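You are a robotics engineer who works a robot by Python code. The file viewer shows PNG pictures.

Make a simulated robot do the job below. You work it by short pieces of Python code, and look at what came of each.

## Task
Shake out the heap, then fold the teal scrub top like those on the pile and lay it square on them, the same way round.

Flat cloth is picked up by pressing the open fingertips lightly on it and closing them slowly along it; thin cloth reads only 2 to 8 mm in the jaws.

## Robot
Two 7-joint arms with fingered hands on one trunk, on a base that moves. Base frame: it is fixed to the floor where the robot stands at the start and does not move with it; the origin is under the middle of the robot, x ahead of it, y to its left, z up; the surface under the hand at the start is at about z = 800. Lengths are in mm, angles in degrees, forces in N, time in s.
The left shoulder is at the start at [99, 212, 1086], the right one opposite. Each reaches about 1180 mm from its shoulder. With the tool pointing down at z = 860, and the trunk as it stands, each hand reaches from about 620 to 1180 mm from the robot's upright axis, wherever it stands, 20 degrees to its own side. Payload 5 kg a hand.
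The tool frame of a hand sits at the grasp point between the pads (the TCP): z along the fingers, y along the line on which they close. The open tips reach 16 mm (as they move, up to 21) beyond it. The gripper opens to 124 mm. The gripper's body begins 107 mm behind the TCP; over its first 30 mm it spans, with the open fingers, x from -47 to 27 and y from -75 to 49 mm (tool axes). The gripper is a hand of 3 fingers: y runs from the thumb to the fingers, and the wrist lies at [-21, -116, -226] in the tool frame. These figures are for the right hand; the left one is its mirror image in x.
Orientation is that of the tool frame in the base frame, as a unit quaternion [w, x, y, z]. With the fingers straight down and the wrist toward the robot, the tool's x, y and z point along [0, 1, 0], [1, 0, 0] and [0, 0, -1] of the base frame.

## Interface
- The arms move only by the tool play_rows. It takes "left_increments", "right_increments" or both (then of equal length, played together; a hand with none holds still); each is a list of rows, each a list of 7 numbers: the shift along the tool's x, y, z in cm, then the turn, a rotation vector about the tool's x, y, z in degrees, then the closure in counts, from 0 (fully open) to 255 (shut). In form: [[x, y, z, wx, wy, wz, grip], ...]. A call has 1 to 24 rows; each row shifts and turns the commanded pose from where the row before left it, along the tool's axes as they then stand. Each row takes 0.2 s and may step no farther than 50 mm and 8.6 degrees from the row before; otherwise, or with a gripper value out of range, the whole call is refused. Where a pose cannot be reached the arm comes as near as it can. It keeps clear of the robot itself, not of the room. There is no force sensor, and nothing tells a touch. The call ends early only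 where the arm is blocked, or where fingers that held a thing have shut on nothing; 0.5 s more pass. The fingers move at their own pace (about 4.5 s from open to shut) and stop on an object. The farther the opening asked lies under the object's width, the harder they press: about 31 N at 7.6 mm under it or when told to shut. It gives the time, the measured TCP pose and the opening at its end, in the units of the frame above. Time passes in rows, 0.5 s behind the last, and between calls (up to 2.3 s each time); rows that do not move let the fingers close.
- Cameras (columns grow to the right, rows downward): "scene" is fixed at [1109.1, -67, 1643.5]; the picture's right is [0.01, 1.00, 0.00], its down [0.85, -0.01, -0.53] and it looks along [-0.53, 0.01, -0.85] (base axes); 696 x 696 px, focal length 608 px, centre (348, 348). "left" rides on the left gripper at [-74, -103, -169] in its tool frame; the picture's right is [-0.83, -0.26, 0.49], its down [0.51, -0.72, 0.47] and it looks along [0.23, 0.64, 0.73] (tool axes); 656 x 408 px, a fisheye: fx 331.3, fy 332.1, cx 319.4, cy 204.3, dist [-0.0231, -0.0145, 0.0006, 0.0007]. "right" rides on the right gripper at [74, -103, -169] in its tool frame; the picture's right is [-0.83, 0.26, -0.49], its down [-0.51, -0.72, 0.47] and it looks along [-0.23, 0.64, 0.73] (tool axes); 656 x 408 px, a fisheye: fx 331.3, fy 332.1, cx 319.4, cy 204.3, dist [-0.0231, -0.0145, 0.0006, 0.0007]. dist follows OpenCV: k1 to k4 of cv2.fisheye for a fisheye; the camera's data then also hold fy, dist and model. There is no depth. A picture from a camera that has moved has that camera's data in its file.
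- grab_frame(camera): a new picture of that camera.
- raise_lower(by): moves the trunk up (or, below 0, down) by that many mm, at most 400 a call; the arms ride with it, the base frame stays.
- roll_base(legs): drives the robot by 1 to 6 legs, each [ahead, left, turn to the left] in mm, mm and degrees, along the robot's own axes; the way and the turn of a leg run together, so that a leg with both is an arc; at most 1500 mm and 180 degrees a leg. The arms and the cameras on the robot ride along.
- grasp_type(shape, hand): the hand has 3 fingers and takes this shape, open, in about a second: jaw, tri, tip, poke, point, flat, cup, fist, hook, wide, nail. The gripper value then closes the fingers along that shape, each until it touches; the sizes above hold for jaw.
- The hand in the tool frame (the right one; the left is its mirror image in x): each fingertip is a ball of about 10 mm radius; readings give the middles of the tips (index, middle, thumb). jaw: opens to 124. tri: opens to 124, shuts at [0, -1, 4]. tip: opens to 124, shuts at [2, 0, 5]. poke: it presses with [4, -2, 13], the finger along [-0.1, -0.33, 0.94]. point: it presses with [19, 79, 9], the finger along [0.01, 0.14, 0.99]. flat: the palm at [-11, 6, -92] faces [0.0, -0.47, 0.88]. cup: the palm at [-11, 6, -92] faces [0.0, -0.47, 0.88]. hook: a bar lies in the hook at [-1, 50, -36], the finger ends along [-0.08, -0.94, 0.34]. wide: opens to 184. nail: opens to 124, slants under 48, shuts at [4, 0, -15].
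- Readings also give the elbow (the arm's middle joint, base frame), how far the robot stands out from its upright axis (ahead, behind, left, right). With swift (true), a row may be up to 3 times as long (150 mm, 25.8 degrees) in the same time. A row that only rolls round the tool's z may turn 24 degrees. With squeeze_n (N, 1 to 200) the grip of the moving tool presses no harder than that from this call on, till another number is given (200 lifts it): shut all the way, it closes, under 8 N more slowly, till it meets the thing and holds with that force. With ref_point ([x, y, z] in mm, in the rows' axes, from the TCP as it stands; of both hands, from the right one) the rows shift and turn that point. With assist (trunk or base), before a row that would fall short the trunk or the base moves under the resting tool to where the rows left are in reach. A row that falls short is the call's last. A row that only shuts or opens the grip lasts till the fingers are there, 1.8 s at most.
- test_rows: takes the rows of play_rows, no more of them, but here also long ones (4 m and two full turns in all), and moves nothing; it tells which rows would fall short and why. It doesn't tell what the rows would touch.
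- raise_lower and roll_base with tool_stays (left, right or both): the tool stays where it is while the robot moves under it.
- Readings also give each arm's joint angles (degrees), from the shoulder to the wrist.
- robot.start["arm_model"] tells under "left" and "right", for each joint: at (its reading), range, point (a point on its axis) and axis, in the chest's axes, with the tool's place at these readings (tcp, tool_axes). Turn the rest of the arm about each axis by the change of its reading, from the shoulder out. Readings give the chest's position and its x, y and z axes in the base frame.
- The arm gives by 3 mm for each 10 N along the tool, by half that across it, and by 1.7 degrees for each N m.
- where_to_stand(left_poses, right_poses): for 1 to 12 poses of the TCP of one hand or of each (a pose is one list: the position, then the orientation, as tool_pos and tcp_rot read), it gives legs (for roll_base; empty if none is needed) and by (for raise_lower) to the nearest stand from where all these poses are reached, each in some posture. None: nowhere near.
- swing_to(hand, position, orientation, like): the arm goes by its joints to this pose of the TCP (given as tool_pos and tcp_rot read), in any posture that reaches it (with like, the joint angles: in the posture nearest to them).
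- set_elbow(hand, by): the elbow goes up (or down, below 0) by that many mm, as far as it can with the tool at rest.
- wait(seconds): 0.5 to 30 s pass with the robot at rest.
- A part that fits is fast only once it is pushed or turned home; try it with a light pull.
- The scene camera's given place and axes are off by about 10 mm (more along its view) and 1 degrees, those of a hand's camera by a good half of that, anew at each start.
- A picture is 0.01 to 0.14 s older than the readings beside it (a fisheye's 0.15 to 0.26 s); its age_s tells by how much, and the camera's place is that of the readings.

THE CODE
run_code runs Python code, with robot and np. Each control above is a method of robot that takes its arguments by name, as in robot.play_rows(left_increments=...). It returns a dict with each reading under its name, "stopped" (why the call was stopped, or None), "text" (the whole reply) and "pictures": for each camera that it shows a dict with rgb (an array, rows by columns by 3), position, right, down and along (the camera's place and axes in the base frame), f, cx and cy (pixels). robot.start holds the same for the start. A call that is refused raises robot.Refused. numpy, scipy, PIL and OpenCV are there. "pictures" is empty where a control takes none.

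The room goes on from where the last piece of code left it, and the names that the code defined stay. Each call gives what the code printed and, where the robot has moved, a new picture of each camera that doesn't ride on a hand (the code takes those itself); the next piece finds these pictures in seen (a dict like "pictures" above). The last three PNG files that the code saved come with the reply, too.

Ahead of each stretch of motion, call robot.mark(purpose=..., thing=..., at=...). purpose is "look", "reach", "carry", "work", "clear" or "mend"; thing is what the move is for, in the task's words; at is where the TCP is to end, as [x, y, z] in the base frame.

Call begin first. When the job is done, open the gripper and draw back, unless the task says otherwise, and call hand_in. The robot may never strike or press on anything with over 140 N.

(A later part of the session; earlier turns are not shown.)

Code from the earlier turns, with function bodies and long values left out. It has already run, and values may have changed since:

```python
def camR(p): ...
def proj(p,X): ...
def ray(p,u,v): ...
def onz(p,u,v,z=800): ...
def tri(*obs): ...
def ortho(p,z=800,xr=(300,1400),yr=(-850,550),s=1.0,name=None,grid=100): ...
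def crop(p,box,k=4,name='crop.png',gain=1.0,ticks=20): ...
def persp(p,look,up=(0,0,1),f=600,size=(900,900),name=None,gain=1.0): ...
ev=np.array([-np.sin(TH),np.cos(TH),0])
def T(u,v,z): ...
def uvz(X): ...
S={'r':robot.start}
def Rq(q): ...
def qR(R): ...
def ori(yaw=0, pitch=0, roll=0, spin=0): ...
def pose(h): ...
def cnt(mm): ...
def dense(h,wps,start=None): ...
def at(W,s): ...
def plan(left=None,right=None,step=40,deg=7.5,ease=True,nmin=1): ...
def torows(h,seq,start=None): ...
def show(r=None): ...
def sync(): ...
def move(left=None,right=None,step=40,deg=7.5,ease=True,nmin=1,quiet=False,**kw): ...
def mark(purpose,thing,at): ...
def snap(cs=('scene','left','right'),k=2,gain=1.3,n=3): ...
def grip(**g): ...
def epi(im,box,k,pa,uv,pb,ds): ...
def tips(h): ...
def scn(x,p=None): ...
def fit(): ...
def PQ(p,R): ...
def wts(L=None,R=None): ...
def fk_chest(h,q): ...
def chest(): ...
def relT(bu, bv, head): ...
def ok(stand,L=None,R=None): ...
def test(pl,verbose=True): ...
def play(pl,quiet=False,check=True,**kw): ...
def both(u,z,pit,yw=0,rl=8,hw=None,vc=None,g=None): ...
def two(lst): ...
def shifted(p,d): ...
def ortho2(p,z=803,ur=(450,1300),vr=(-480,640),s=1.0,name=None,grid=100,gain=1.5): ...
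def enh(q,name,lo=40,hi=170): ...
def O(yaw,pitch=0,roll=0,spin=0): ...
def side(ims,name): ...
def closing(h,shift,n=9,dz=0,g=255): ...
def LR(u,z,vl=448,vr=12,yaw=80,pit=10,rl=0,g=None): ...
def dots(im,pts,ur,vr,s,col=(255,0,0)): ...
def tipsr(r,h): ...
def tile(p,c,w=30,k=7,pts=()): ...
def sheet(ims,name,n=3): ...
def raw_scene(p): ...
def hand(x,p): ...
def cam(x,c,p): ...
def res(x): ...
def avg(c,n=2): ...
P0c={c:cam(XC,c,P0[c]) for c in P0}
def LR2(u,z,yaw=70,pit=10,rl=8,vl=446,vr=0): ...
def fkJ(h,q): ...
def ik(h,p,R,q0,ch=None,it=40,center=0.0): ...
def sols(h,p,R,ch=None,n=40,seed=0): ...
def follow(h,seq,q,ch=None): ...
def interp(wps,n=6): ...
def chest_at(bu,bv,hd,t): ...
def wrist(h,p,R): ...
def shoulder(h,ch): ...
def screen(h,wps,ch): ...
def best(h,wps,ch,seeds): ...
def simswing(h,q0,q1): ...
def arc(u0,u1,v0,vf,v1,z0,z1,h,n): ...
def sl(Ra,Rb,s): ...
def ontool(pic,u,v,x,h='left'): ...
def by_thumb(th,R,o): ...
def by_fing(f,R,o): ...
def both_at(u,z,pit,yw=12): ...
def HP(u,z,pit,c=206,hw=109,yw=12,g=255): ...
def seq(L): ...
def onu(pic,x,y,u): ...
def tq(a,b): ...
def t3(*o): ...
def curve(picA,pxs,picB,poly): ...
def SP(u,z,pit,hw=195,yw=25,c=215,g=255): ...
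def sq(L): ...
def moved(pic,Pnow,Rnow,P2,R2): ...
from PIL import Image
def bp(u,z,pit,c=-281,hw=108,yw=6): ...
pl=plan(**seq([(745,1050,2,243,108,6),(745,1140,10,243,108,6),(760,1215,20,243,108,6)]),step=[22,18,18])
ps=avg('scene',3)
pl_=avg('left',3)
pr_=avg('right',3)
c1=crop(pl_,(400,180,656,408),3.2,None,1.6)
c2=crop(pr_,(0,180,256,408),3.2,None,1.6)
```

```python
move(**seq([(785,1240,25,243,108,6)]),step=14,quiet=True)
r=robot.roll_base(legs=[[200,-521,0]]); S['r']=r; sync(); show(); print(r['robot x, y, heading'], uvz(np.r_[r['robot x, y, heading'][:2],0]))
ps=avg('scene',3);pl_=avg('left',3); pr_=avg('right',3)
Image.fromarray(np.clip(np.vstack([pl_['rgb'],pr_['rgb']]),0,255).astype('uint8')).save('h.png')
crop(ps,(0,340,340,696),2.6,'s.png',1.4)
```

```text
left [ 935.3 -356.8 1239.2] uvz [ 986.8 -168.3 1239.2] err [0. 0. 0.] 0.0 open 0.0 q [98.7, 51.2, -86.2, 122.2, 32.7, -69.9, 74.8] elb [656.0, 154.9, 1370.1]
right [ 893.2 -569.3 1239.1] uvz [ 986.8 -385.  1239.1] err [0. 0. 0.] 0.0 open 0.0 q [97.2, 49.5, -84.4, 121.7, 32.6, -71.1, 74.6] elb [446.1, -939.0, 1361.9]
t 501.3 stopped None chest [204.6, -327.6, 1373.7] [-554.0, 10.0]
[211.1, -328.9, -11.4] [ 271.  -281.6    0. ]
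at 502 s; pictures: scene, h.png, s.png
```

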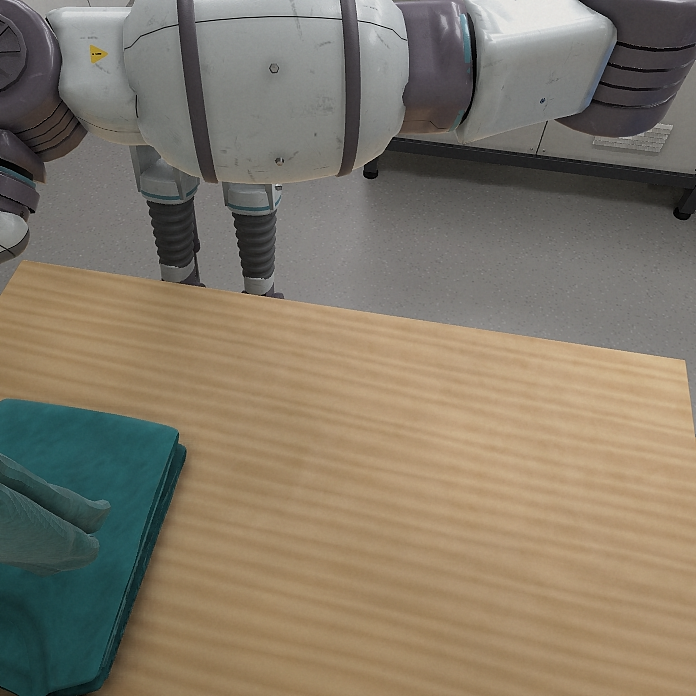

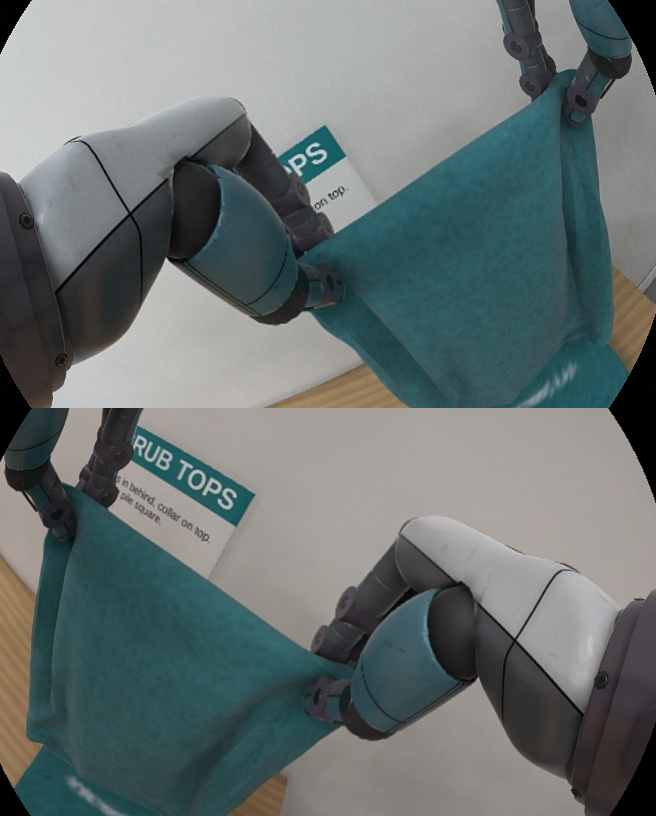

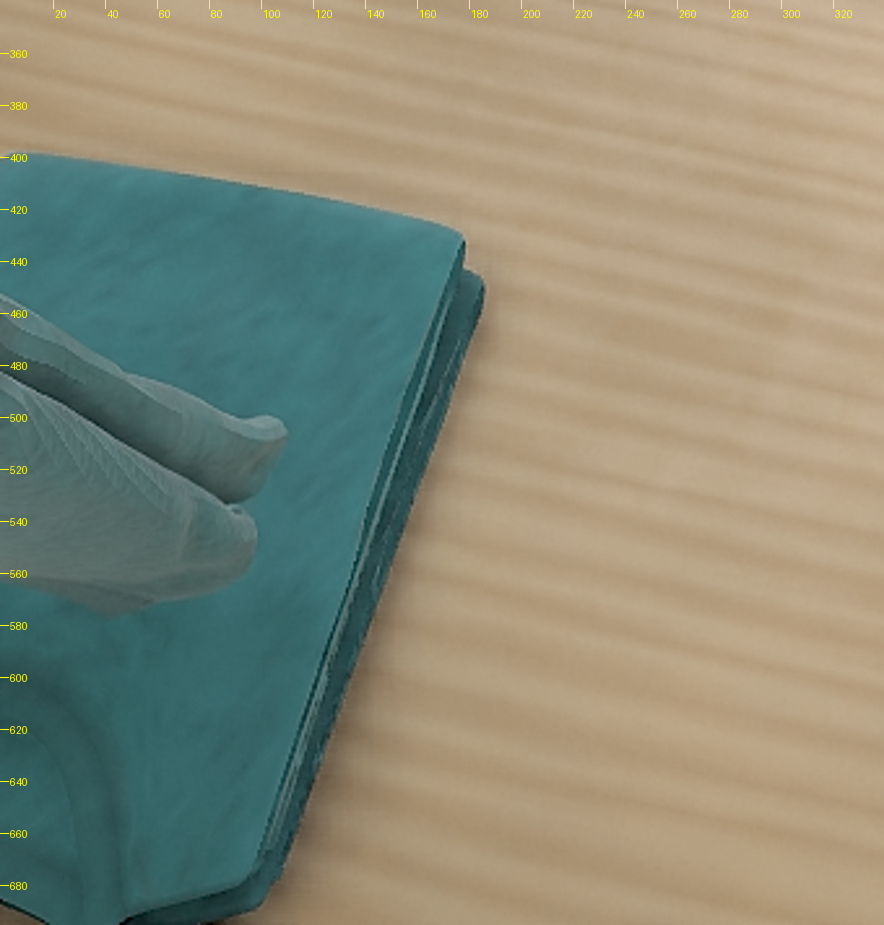

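```python
print('hem L',t3((ps,108,505),(pr_,30,332)))
def onv(pic,x,y,v):
    o=np.asarray(pic['position']); d=ray(pic,x,y); t=(v-o@ev)/(d@ev); return uvz(o+d*t).round()
for v in (-145,-155,-165): print(v,'hem',onv(ps,108,505,v),'shoulder',onv(ps,97,546,v))
for v in (-205,-215,-225): print(v,'neck',onv(ps,42,575,v))
c1=crop(pl_,(400,180,656,408),3.2,None,1.6); c2=crop(pr_,(0,180,300,408),3.2,None,1.6); side([c1,c2],'h.png')
a=ortho2(ps,856,(720,1180),(-480,-80),1.6,None,50); b=ortho2(P0c['scene'],856,(720,1180),(-480,-80),1.6,None,50); side([a,b],'o.png')
crop(ps,(0,430,140,600),6,'s.png',1.6)
```

```text
hem L (array([ 932.5, -160.8,  950.9]), [0.4, 0.4])
-145 hem [ 941. -145.  986.] shoulder [ 983. -145.  975.]
-155 hem [ 935. -155.  964.] shoulder [ 979. -155.  952.]
-165 hem [ 930. -165.  941.] shoulder [ 974. -165.  929.]
-205 neck [1017. -205.  946.]
-215 neck [1015. -215.  926.]
-225 neck [1012. -225.  906.]
at 502 s; pictures: h.png, o.png, s.png
```

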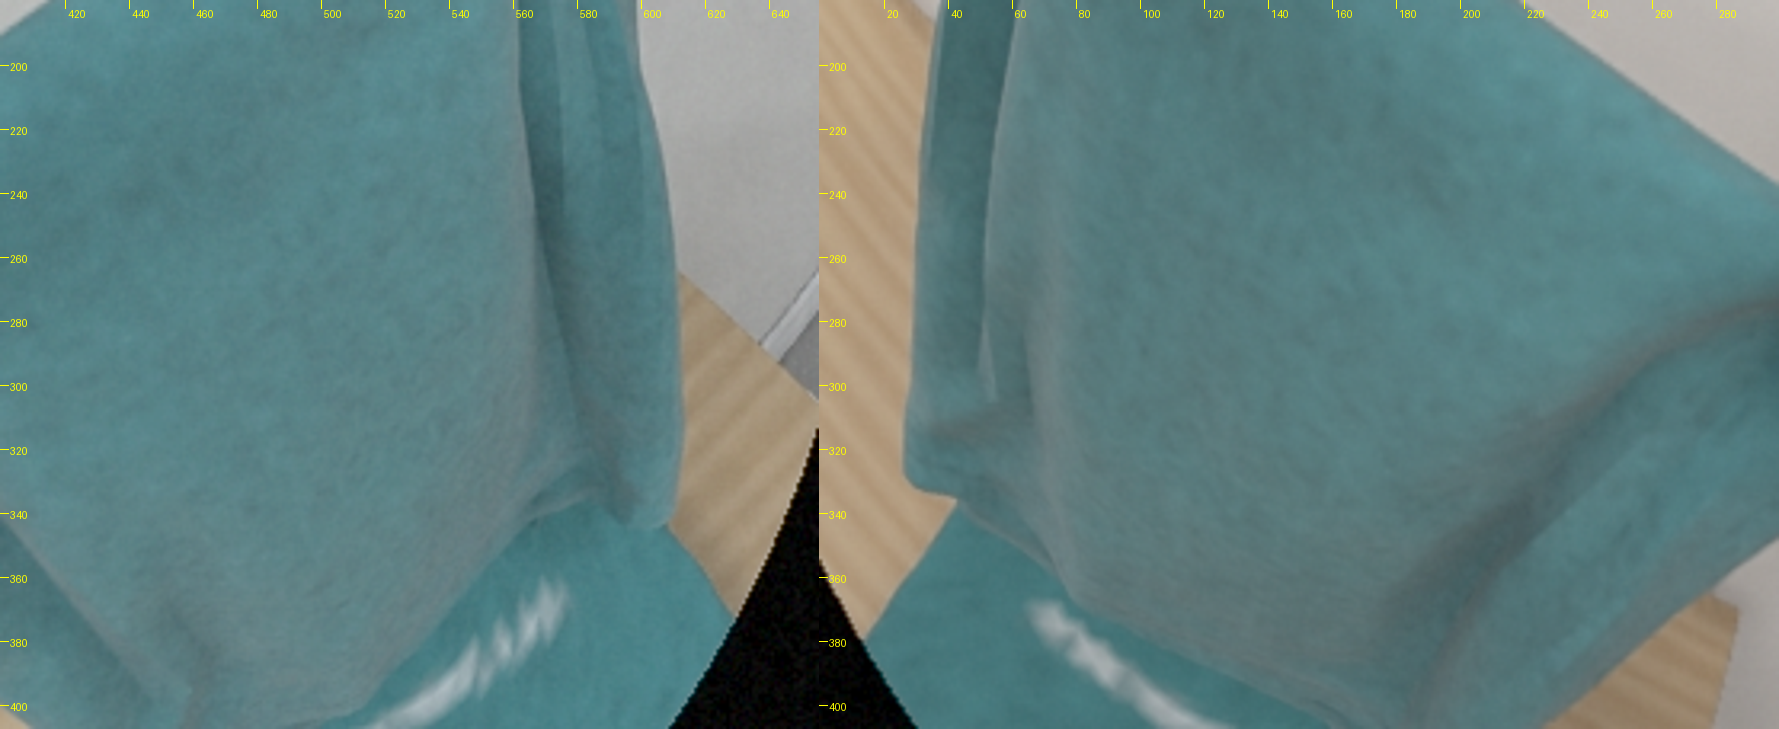

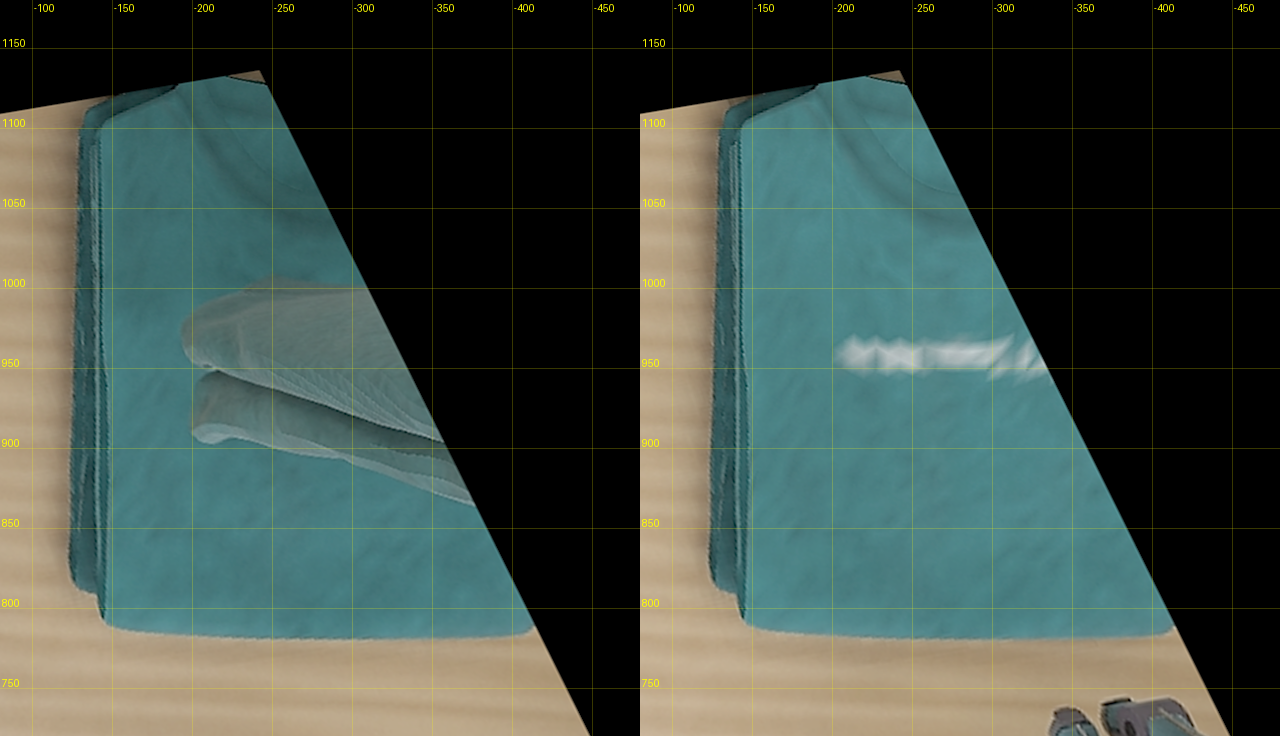

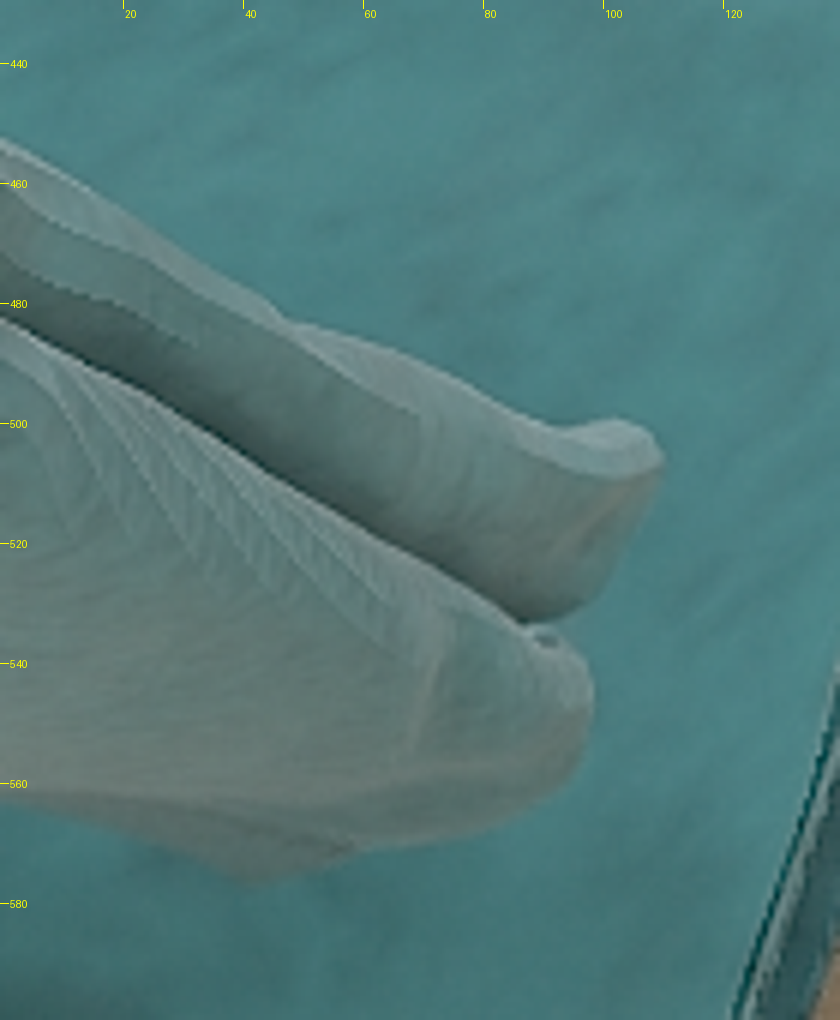

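```python
print('hem R',onu(pl_,603,343,932))
c=-276
pl=plan(**seq([(1100,1208,28,c,108,6),(1145,1185,30,c,108,6),(1160,1160,30,c,108,6)]),step=[22,16,12])
play(pl)
ps=avg('scene',3);pl_=avg('left',3); pr_=avg('right',3)
Image.fromarray(np.clip(np.vstack([pl_['rgb'],pr_['rgb']]),0,255).astype('uint8')).save('h.png')
crop(ps,(0,500,240,696),4,'s.png',1.6)
```

```text
hem R [ 932.  -370.6  936.6]
left [1104.9 -389.7 1159.6] uvz [1159.6 -167.7 1159.6] err [-0.4  0.4 -0.4] 0.1 open 0.0 q [91.7, 41.0, -88.3, 95.7, 21.6, -51.5, 74.1] elb [696.0, 81.9, 1320.8]
right [1063.7 -601.7 1160.3] uvz [1160.3 -383.6 1160.3] err [0.4 0.3 0.3] 0.2 open 0.0 q [90.6, 39.3, -86.6, 95.1, 21.5, -52.7, 73.2] elb [509.1, -886.0, 1314.1]
t 505.2 stopped None chest [204.6, -327.2, 1373.5] [-554.0, 10.0]
at 506 s; pictures: scene, h.png, s.png
```

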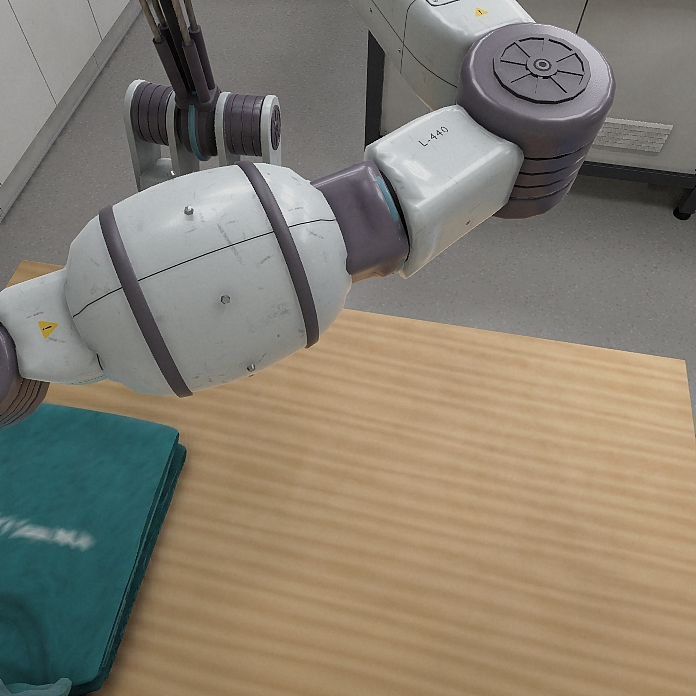

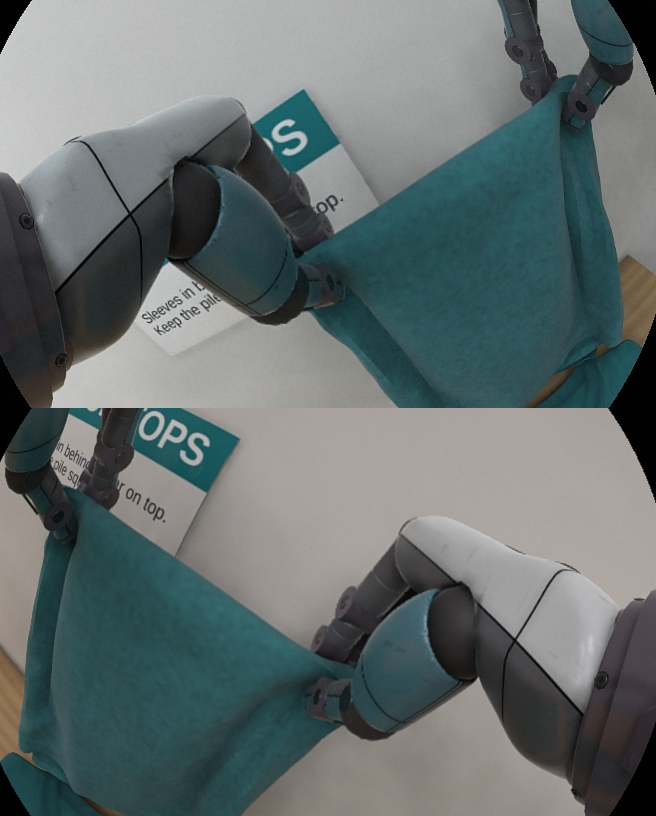

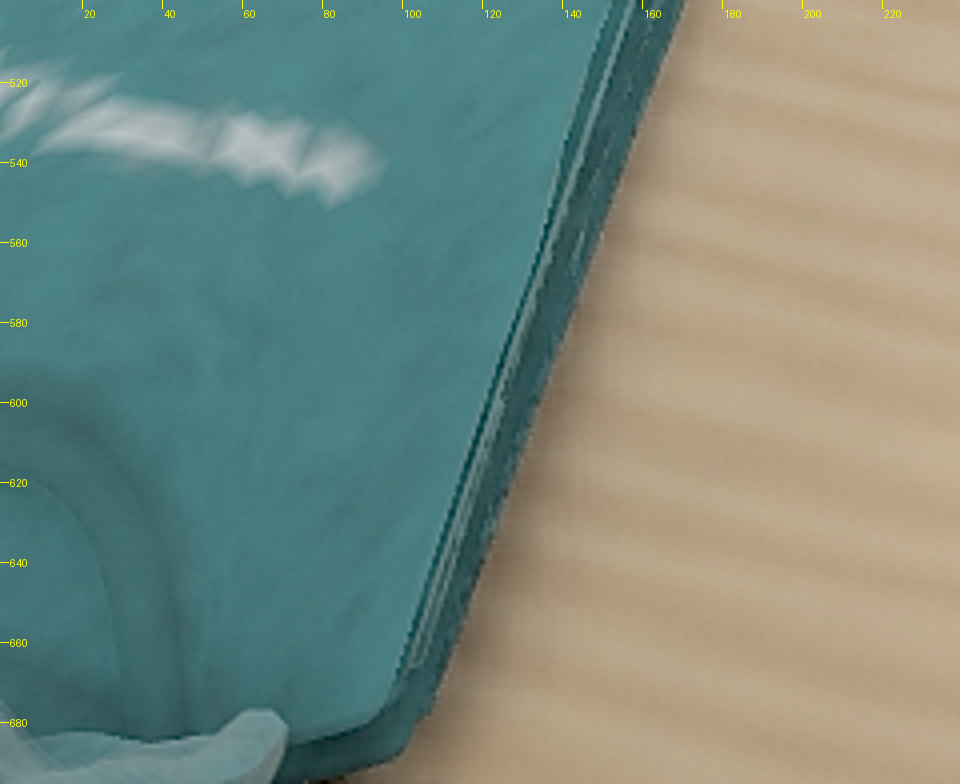

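```python
print('hem L',t3((ps,70,683),(pr_,21,342)))
c1=crop(pl_,(480,260,656,408),5,None,1.8,10); c2=crop(pr_,(0,260,176,408),5,None,1.8,10); side([c1,c2],'h.png')
print('pile far corners', uvz(onz(pl_,641,345,856)).round(), uvz(onz(pr_,5,348,856)).round())
for z in (865,875,885): print('hem R',uvz(onz(pl_,619,343,z)).round())
```

```text
hem L (array([1109.9, -160.4,  875. ]), [1.6, 1.6])
pile far corners [1083. -409.  856.] [1089. -141.  856.]
hem R [1109. -386.  865.]
hem R [1105. -381.  875.]
hem R [1102. -377.  885.]
at 506 s; pictures: h.png
```

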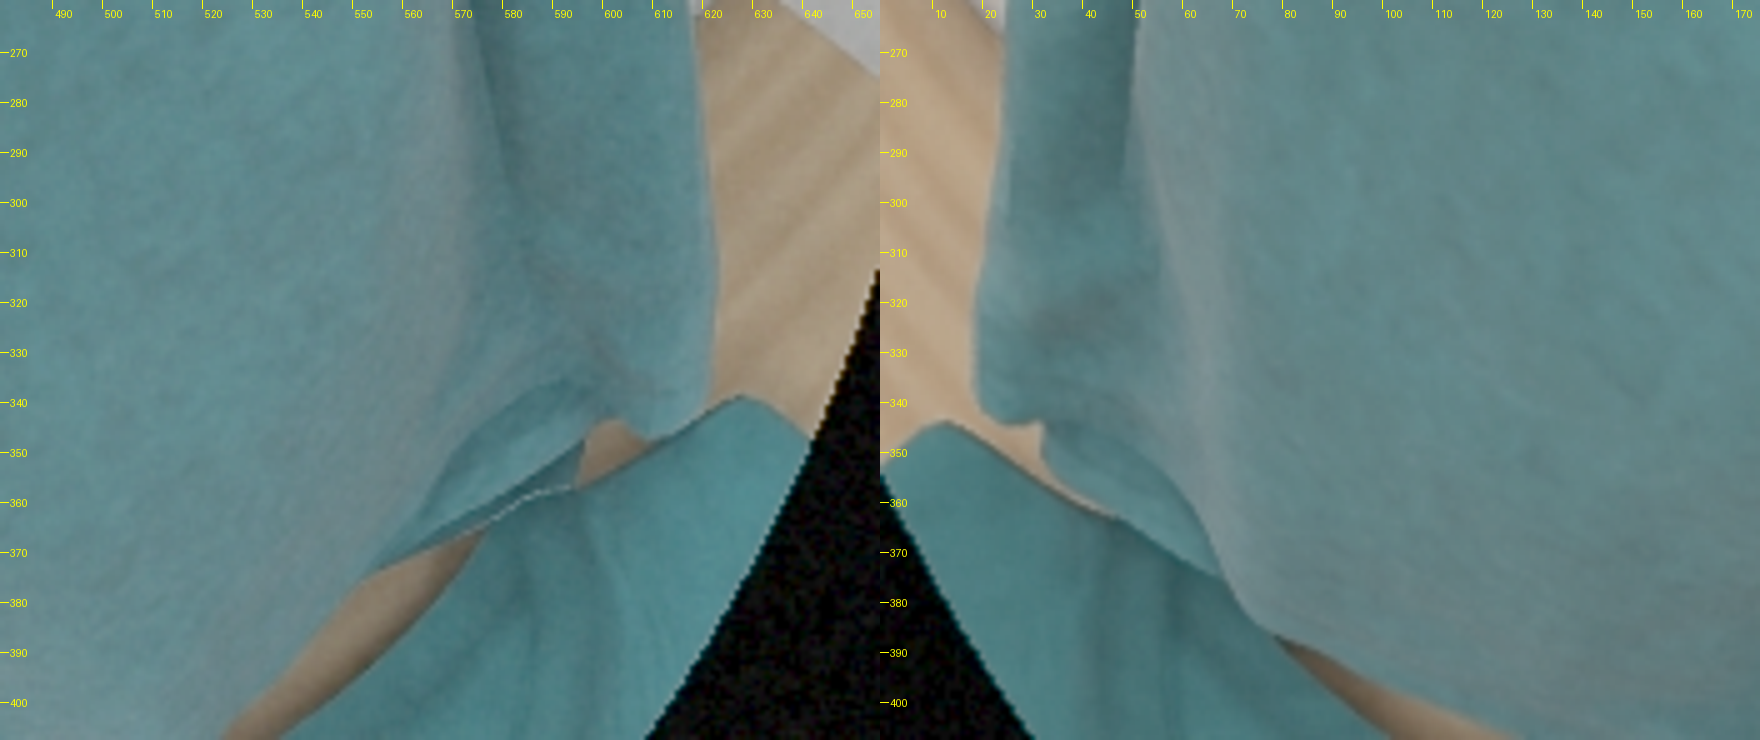

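```python
c=-277
pl=plan(**seq([(1135,1150,31,c,108,6),(1100,1138,33,c,108,6),(1050,1122,36,c,108,6),(1000,1098,39,c,108,6)]),step=16)
play(pl)
ps=avg('scene',3);pl_=avg('left',3); pr_=avg('right',3)
Image.fromarray(np.clip(np.vstack([pl_['rgb'],pr_['rgb']]),0,255).astype('uint8')).save('h.png')
crop(ps,(0,460,240,696),4,'s.png',1.6)
```

```text
left [ 948.  -359.8 1098.2] uvz [ 999.8 -168.8 1098.2] err [-0.1  0.2  0.2] 0.1 open 0.0 q [78.4, 51.1, -88.0, 120.7, -5.4, -63.9, 89.3] elb [635.9, 158.0, 1254.9]
right [ 906.5 -571.  1098.6] uvz [1000.1 -384.1 1098.6] err [0.3 0.9 0.6] 0.2 open 0.0 q [77.9, 49.4, -87.2, 120.4, -5.3, -65.0, 88.5] elb [425.1, -934.0, 1248.1]
t 509.9 stopped None chest [204.8, -327.3, 1373.4] [-554.0, 10.0]
at 510 s; pictures: scene, h.png, s.png
```

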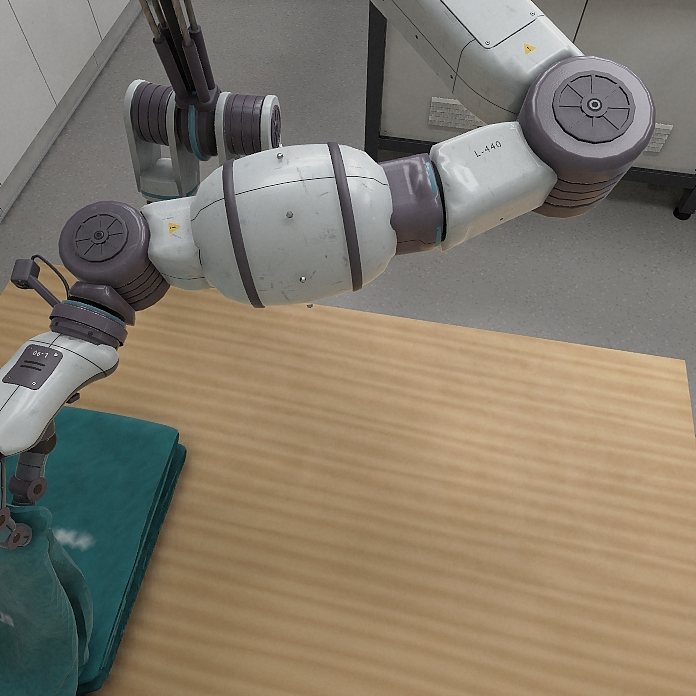

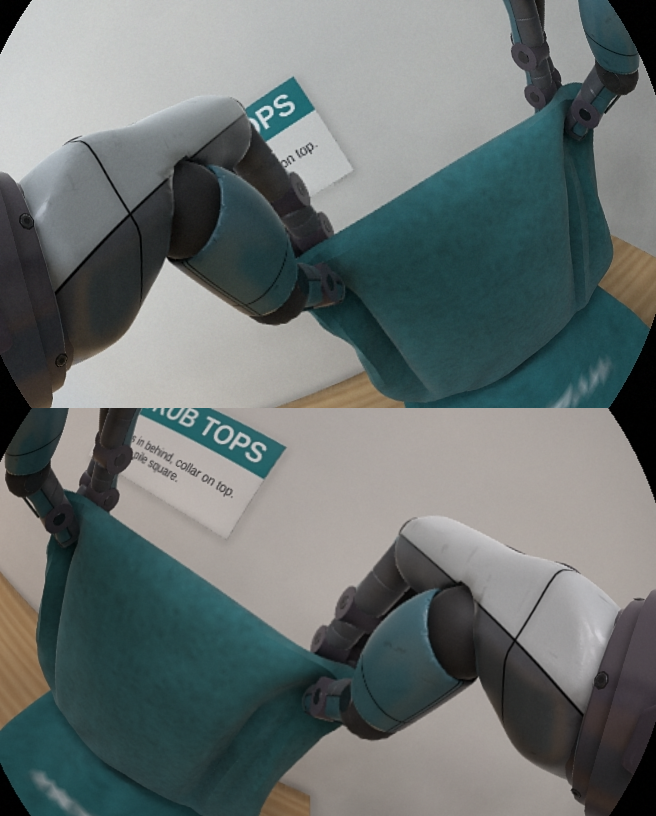

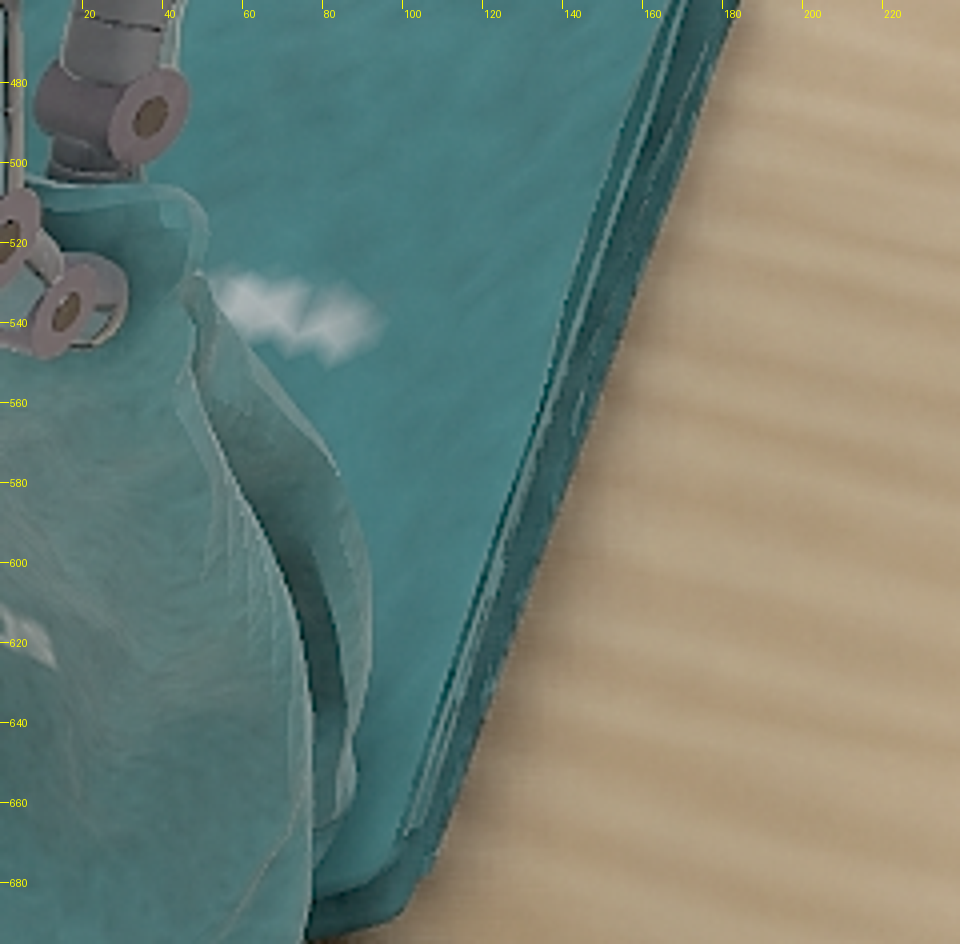

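```python
pl=plan(**seq([(950,1062,42,c,108,6),(900,1012,46,c,108,6),(850,950,50,c,108,6)]),step=18)
play(pl)
ps=avg('scene',3);pl_=avg('left',3); pr_=avg('right',3)
Image.fromarray(np.clip(np.vstack([pl_['rgb'],pr_['rgb']]),0,255).astype('uint8')).save('h.png')
crop(ps,(0,360,300,696),3,'s.png',1.6)
```

```text
left [ 800.6 -331.2  950. ] uvz [ 849.7 -169.4  950. ] err [-0.4 -0.3 -0. ] 0.3 open 0.0 q [57.5, 52.5, -97.7, 125.3, -46.8, -75.2, 105.7] elb [567.0, 181.2, 1154.0]
right [ 759.2 -541.4  951.1] uvz [ 849.9 -383.6  951.1] err [0.2 1.4 1.1] 0.2 open 0.0 q [56.2, 51.0, -96.2, 125.0, -46.8, -75.4, 104.2] elb [346.0, -928.1, 1143.0]
t 513.3 stopped None chest [205.1, -327.3, 1373.3] [-554.0, 10.0]
at 514 s; pictures: scene, h.png, s.png
```

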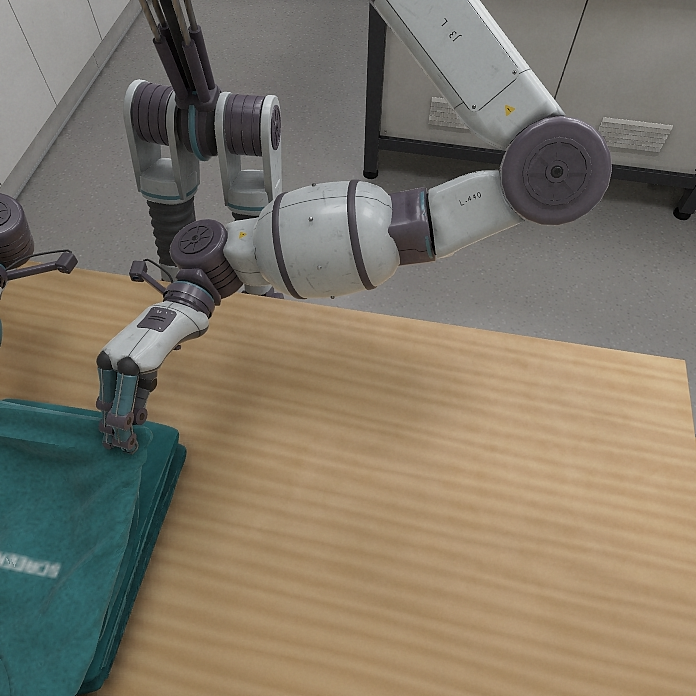

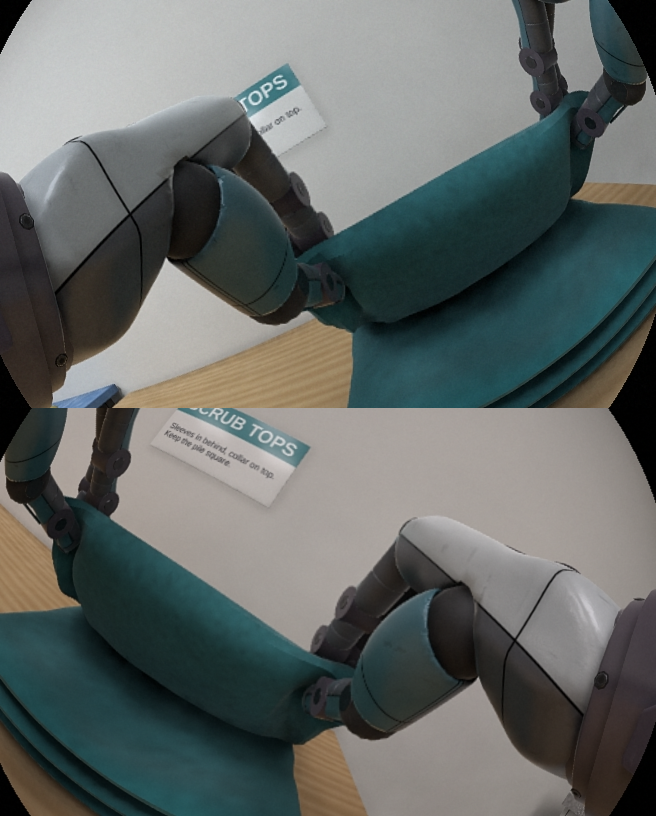

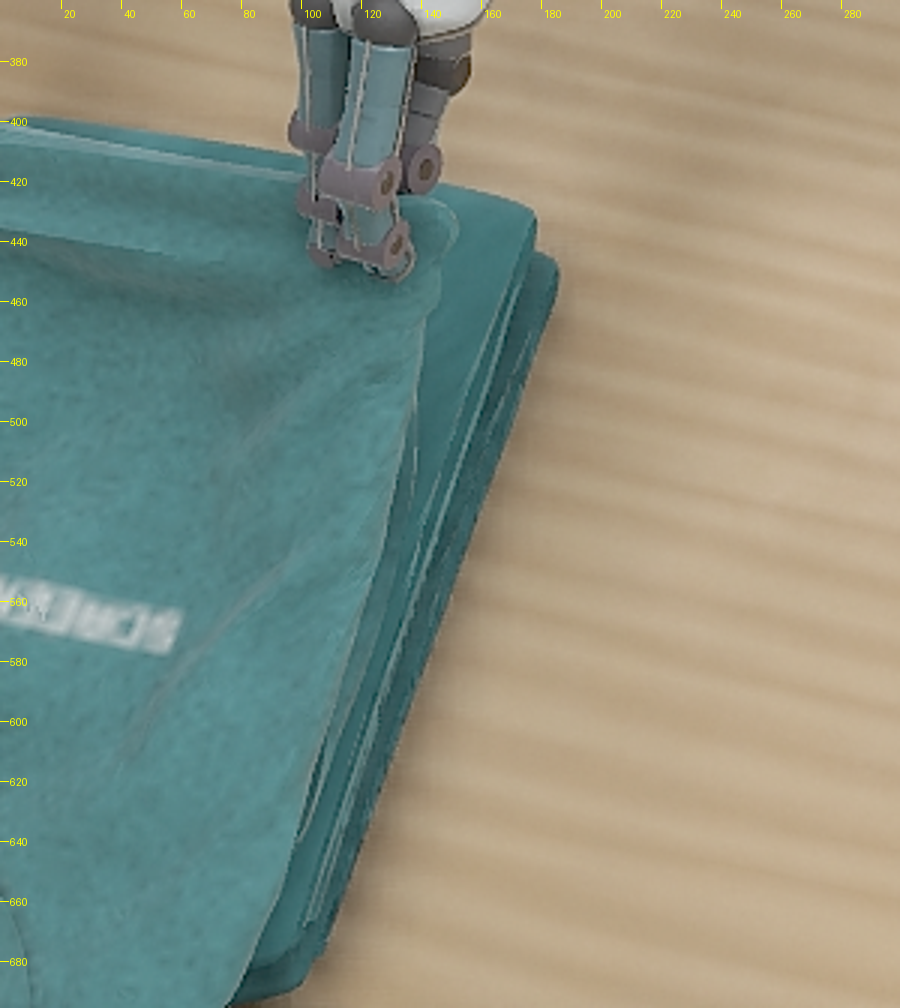

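```python
print([j['range'] for j in robot.start['arm_model']['left']['joints']] if 'joints' in robot.start['arm_model']['left'] else robot.start['arm_model']['left'])
for pe in (50,45,40):
    print(pe); test(plan(**seq([(820,912,pe,c,108,6),(800,888,pe,c,108,6),(740,890,pe,c,108,6)]),step=14))
a=ortho2(ps,890,(720,1180),(-480,-80),1.6,None,50); b=ortho2(P0c['scene'],856,(720,1180),(-480,-80),1.6,None,50); side([a,b],'o.png')
a=ortho2(pl_,856,(720,920),(-480,-80),2,None,20); b=ortho2(pr_,856,(720,920),(-480,-80),2,None,20)
im=Image.new('RGB',(a.width,a.height*2)); im.paste(a,(0,0)); im.paste(b,(0,a.height)); im.save('o2.png')
```

```text
{'at': [139.47, 63.11, -66.58, 122.58, 82.41, -97.44, 57.18], 'range': [[-66.0, 170.0], [-23.0, 147.0], [-147.0, 147.0], [2.0, 144.0], [-164.0, 164.0], [-115.0, 115.0], [-172.0, 172.0]], 'point': [[20.0, 127.9, 0.0], [20.0, 211.7, 0.0], [62.2, 339.7, 49.3], [168.8, 623.5, 196.0], [187.2, 525.2, 302.1], [197.8, 276.0, 469.3], [250.4, 276.0, 453.2]], 'axis': [[0.0, -1.0, 0.0], [-0.76, 0.0, 0.6499], [-0.2939, -0.8919, -0.3437], [0.9278, -0.1798, -0.3269], [-0.0353, 0.8299, -0.5568], [-0.2456, -0.5473, -0.8001], [-0.956, 0.0001, 0.2934]], 'slides': [False, False, False, False, False, False, False], 'tcp': [423.9, 254.3, 354.9], 'tool_axes': [[-0.0017, 1.0, -0.006], [0.8096, 0.0049, 0.5869], [0.5869, -0.0038, -0.8096]]}
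50
every row is in reach
45
every row is in reach
40
every row is in reach
at 514 s; pictures: scene, o.png, o2.png
```

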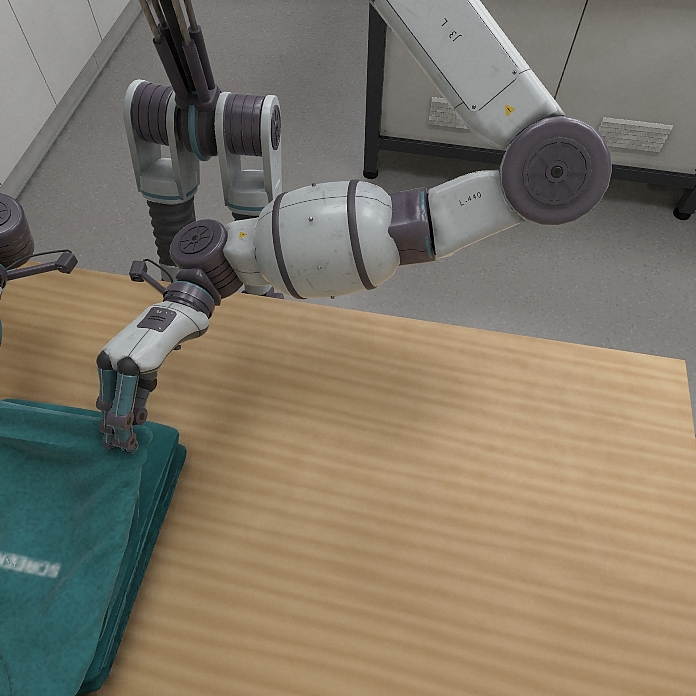

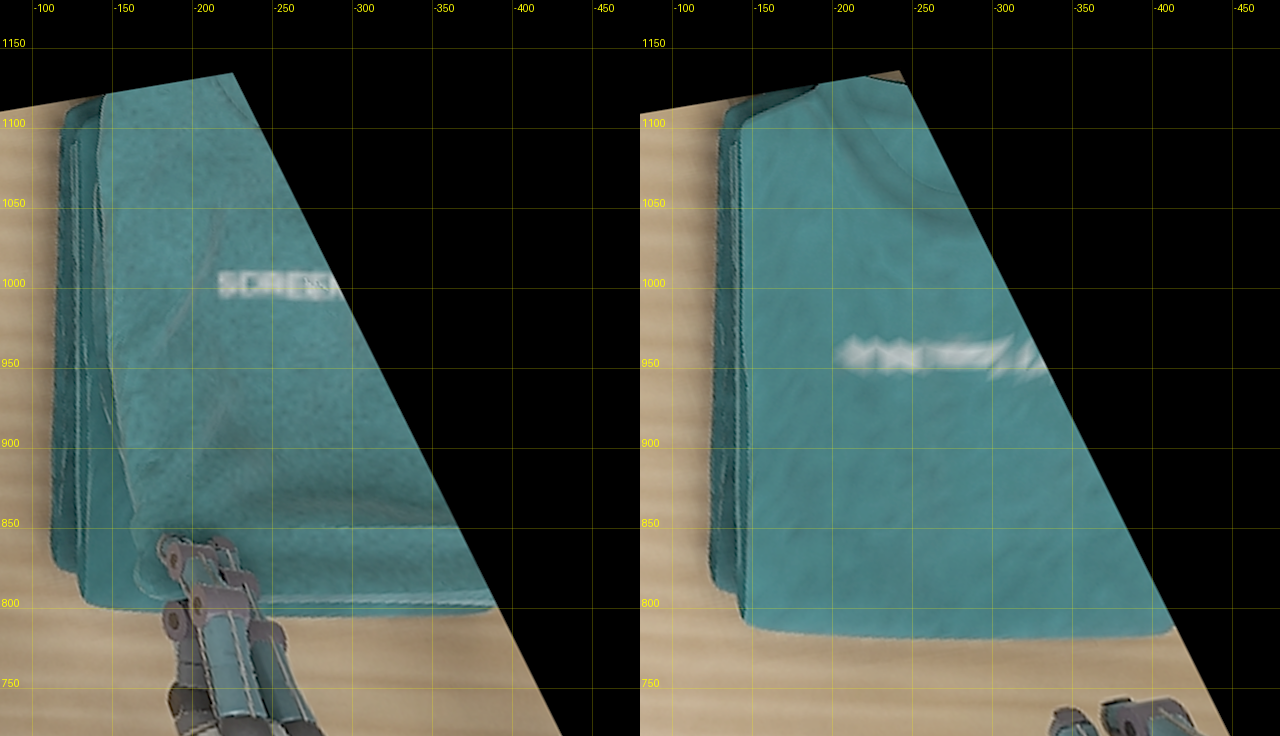

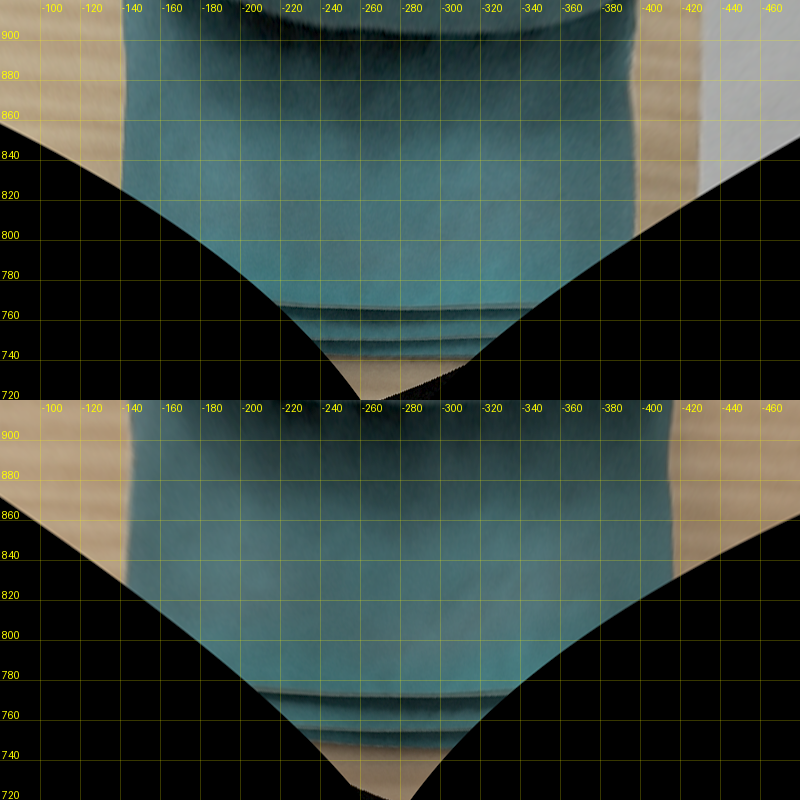

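```python
pl=plan(**seq([(820,912,52,c,108,6),(799,886,54,c,108,6)]),step=12)
play(pl)
ps=avg('scene',3);pl_=avg('left',3); pr_=avg('right',3)
Image.fromarray(np.clip(np.vstack([pl_['rgb'],pr_['rgb']]),0,255).astype('uint8')).save('h.png')
a=ortho2(ps,882,(720,1180),(-480,-80),1.6,None,50); b=ortho2(P0c['scene'],856,(720,1180),(-480,-80),1.6,None,50); side([a,b],'o.png')
crop(ps,(0,340,300,696),3,'s.png',1.6)
```

```text
left [ 749.9 -321.8  885.8] uvz [ 798.1 -170.   885.8] err [-1.1 -0.8 -0.2] 0.1 open 0.0 q [50.5, 50.2, -102.3, 120.3, -60.8, -80.6, 111.8] elb [544.1, 172.0, 1114.1]
right [ 709.  -531.3  887. ] uvz [ 798.7 -383.5  887. ] err [-0.   1.6  1. ] 0.3 open 0.0 q [49.4, 48.9, -100.8, 120.0, -60.8, -80.3, 110.7] elb [326.0, -911.9, 1104.9]
t 515.7 stopped None chest [204.9, -327.2, 1373.3] [-554.0, 10.0]
at 516 s; pictures: scene, h.png, o.png, s.png
```

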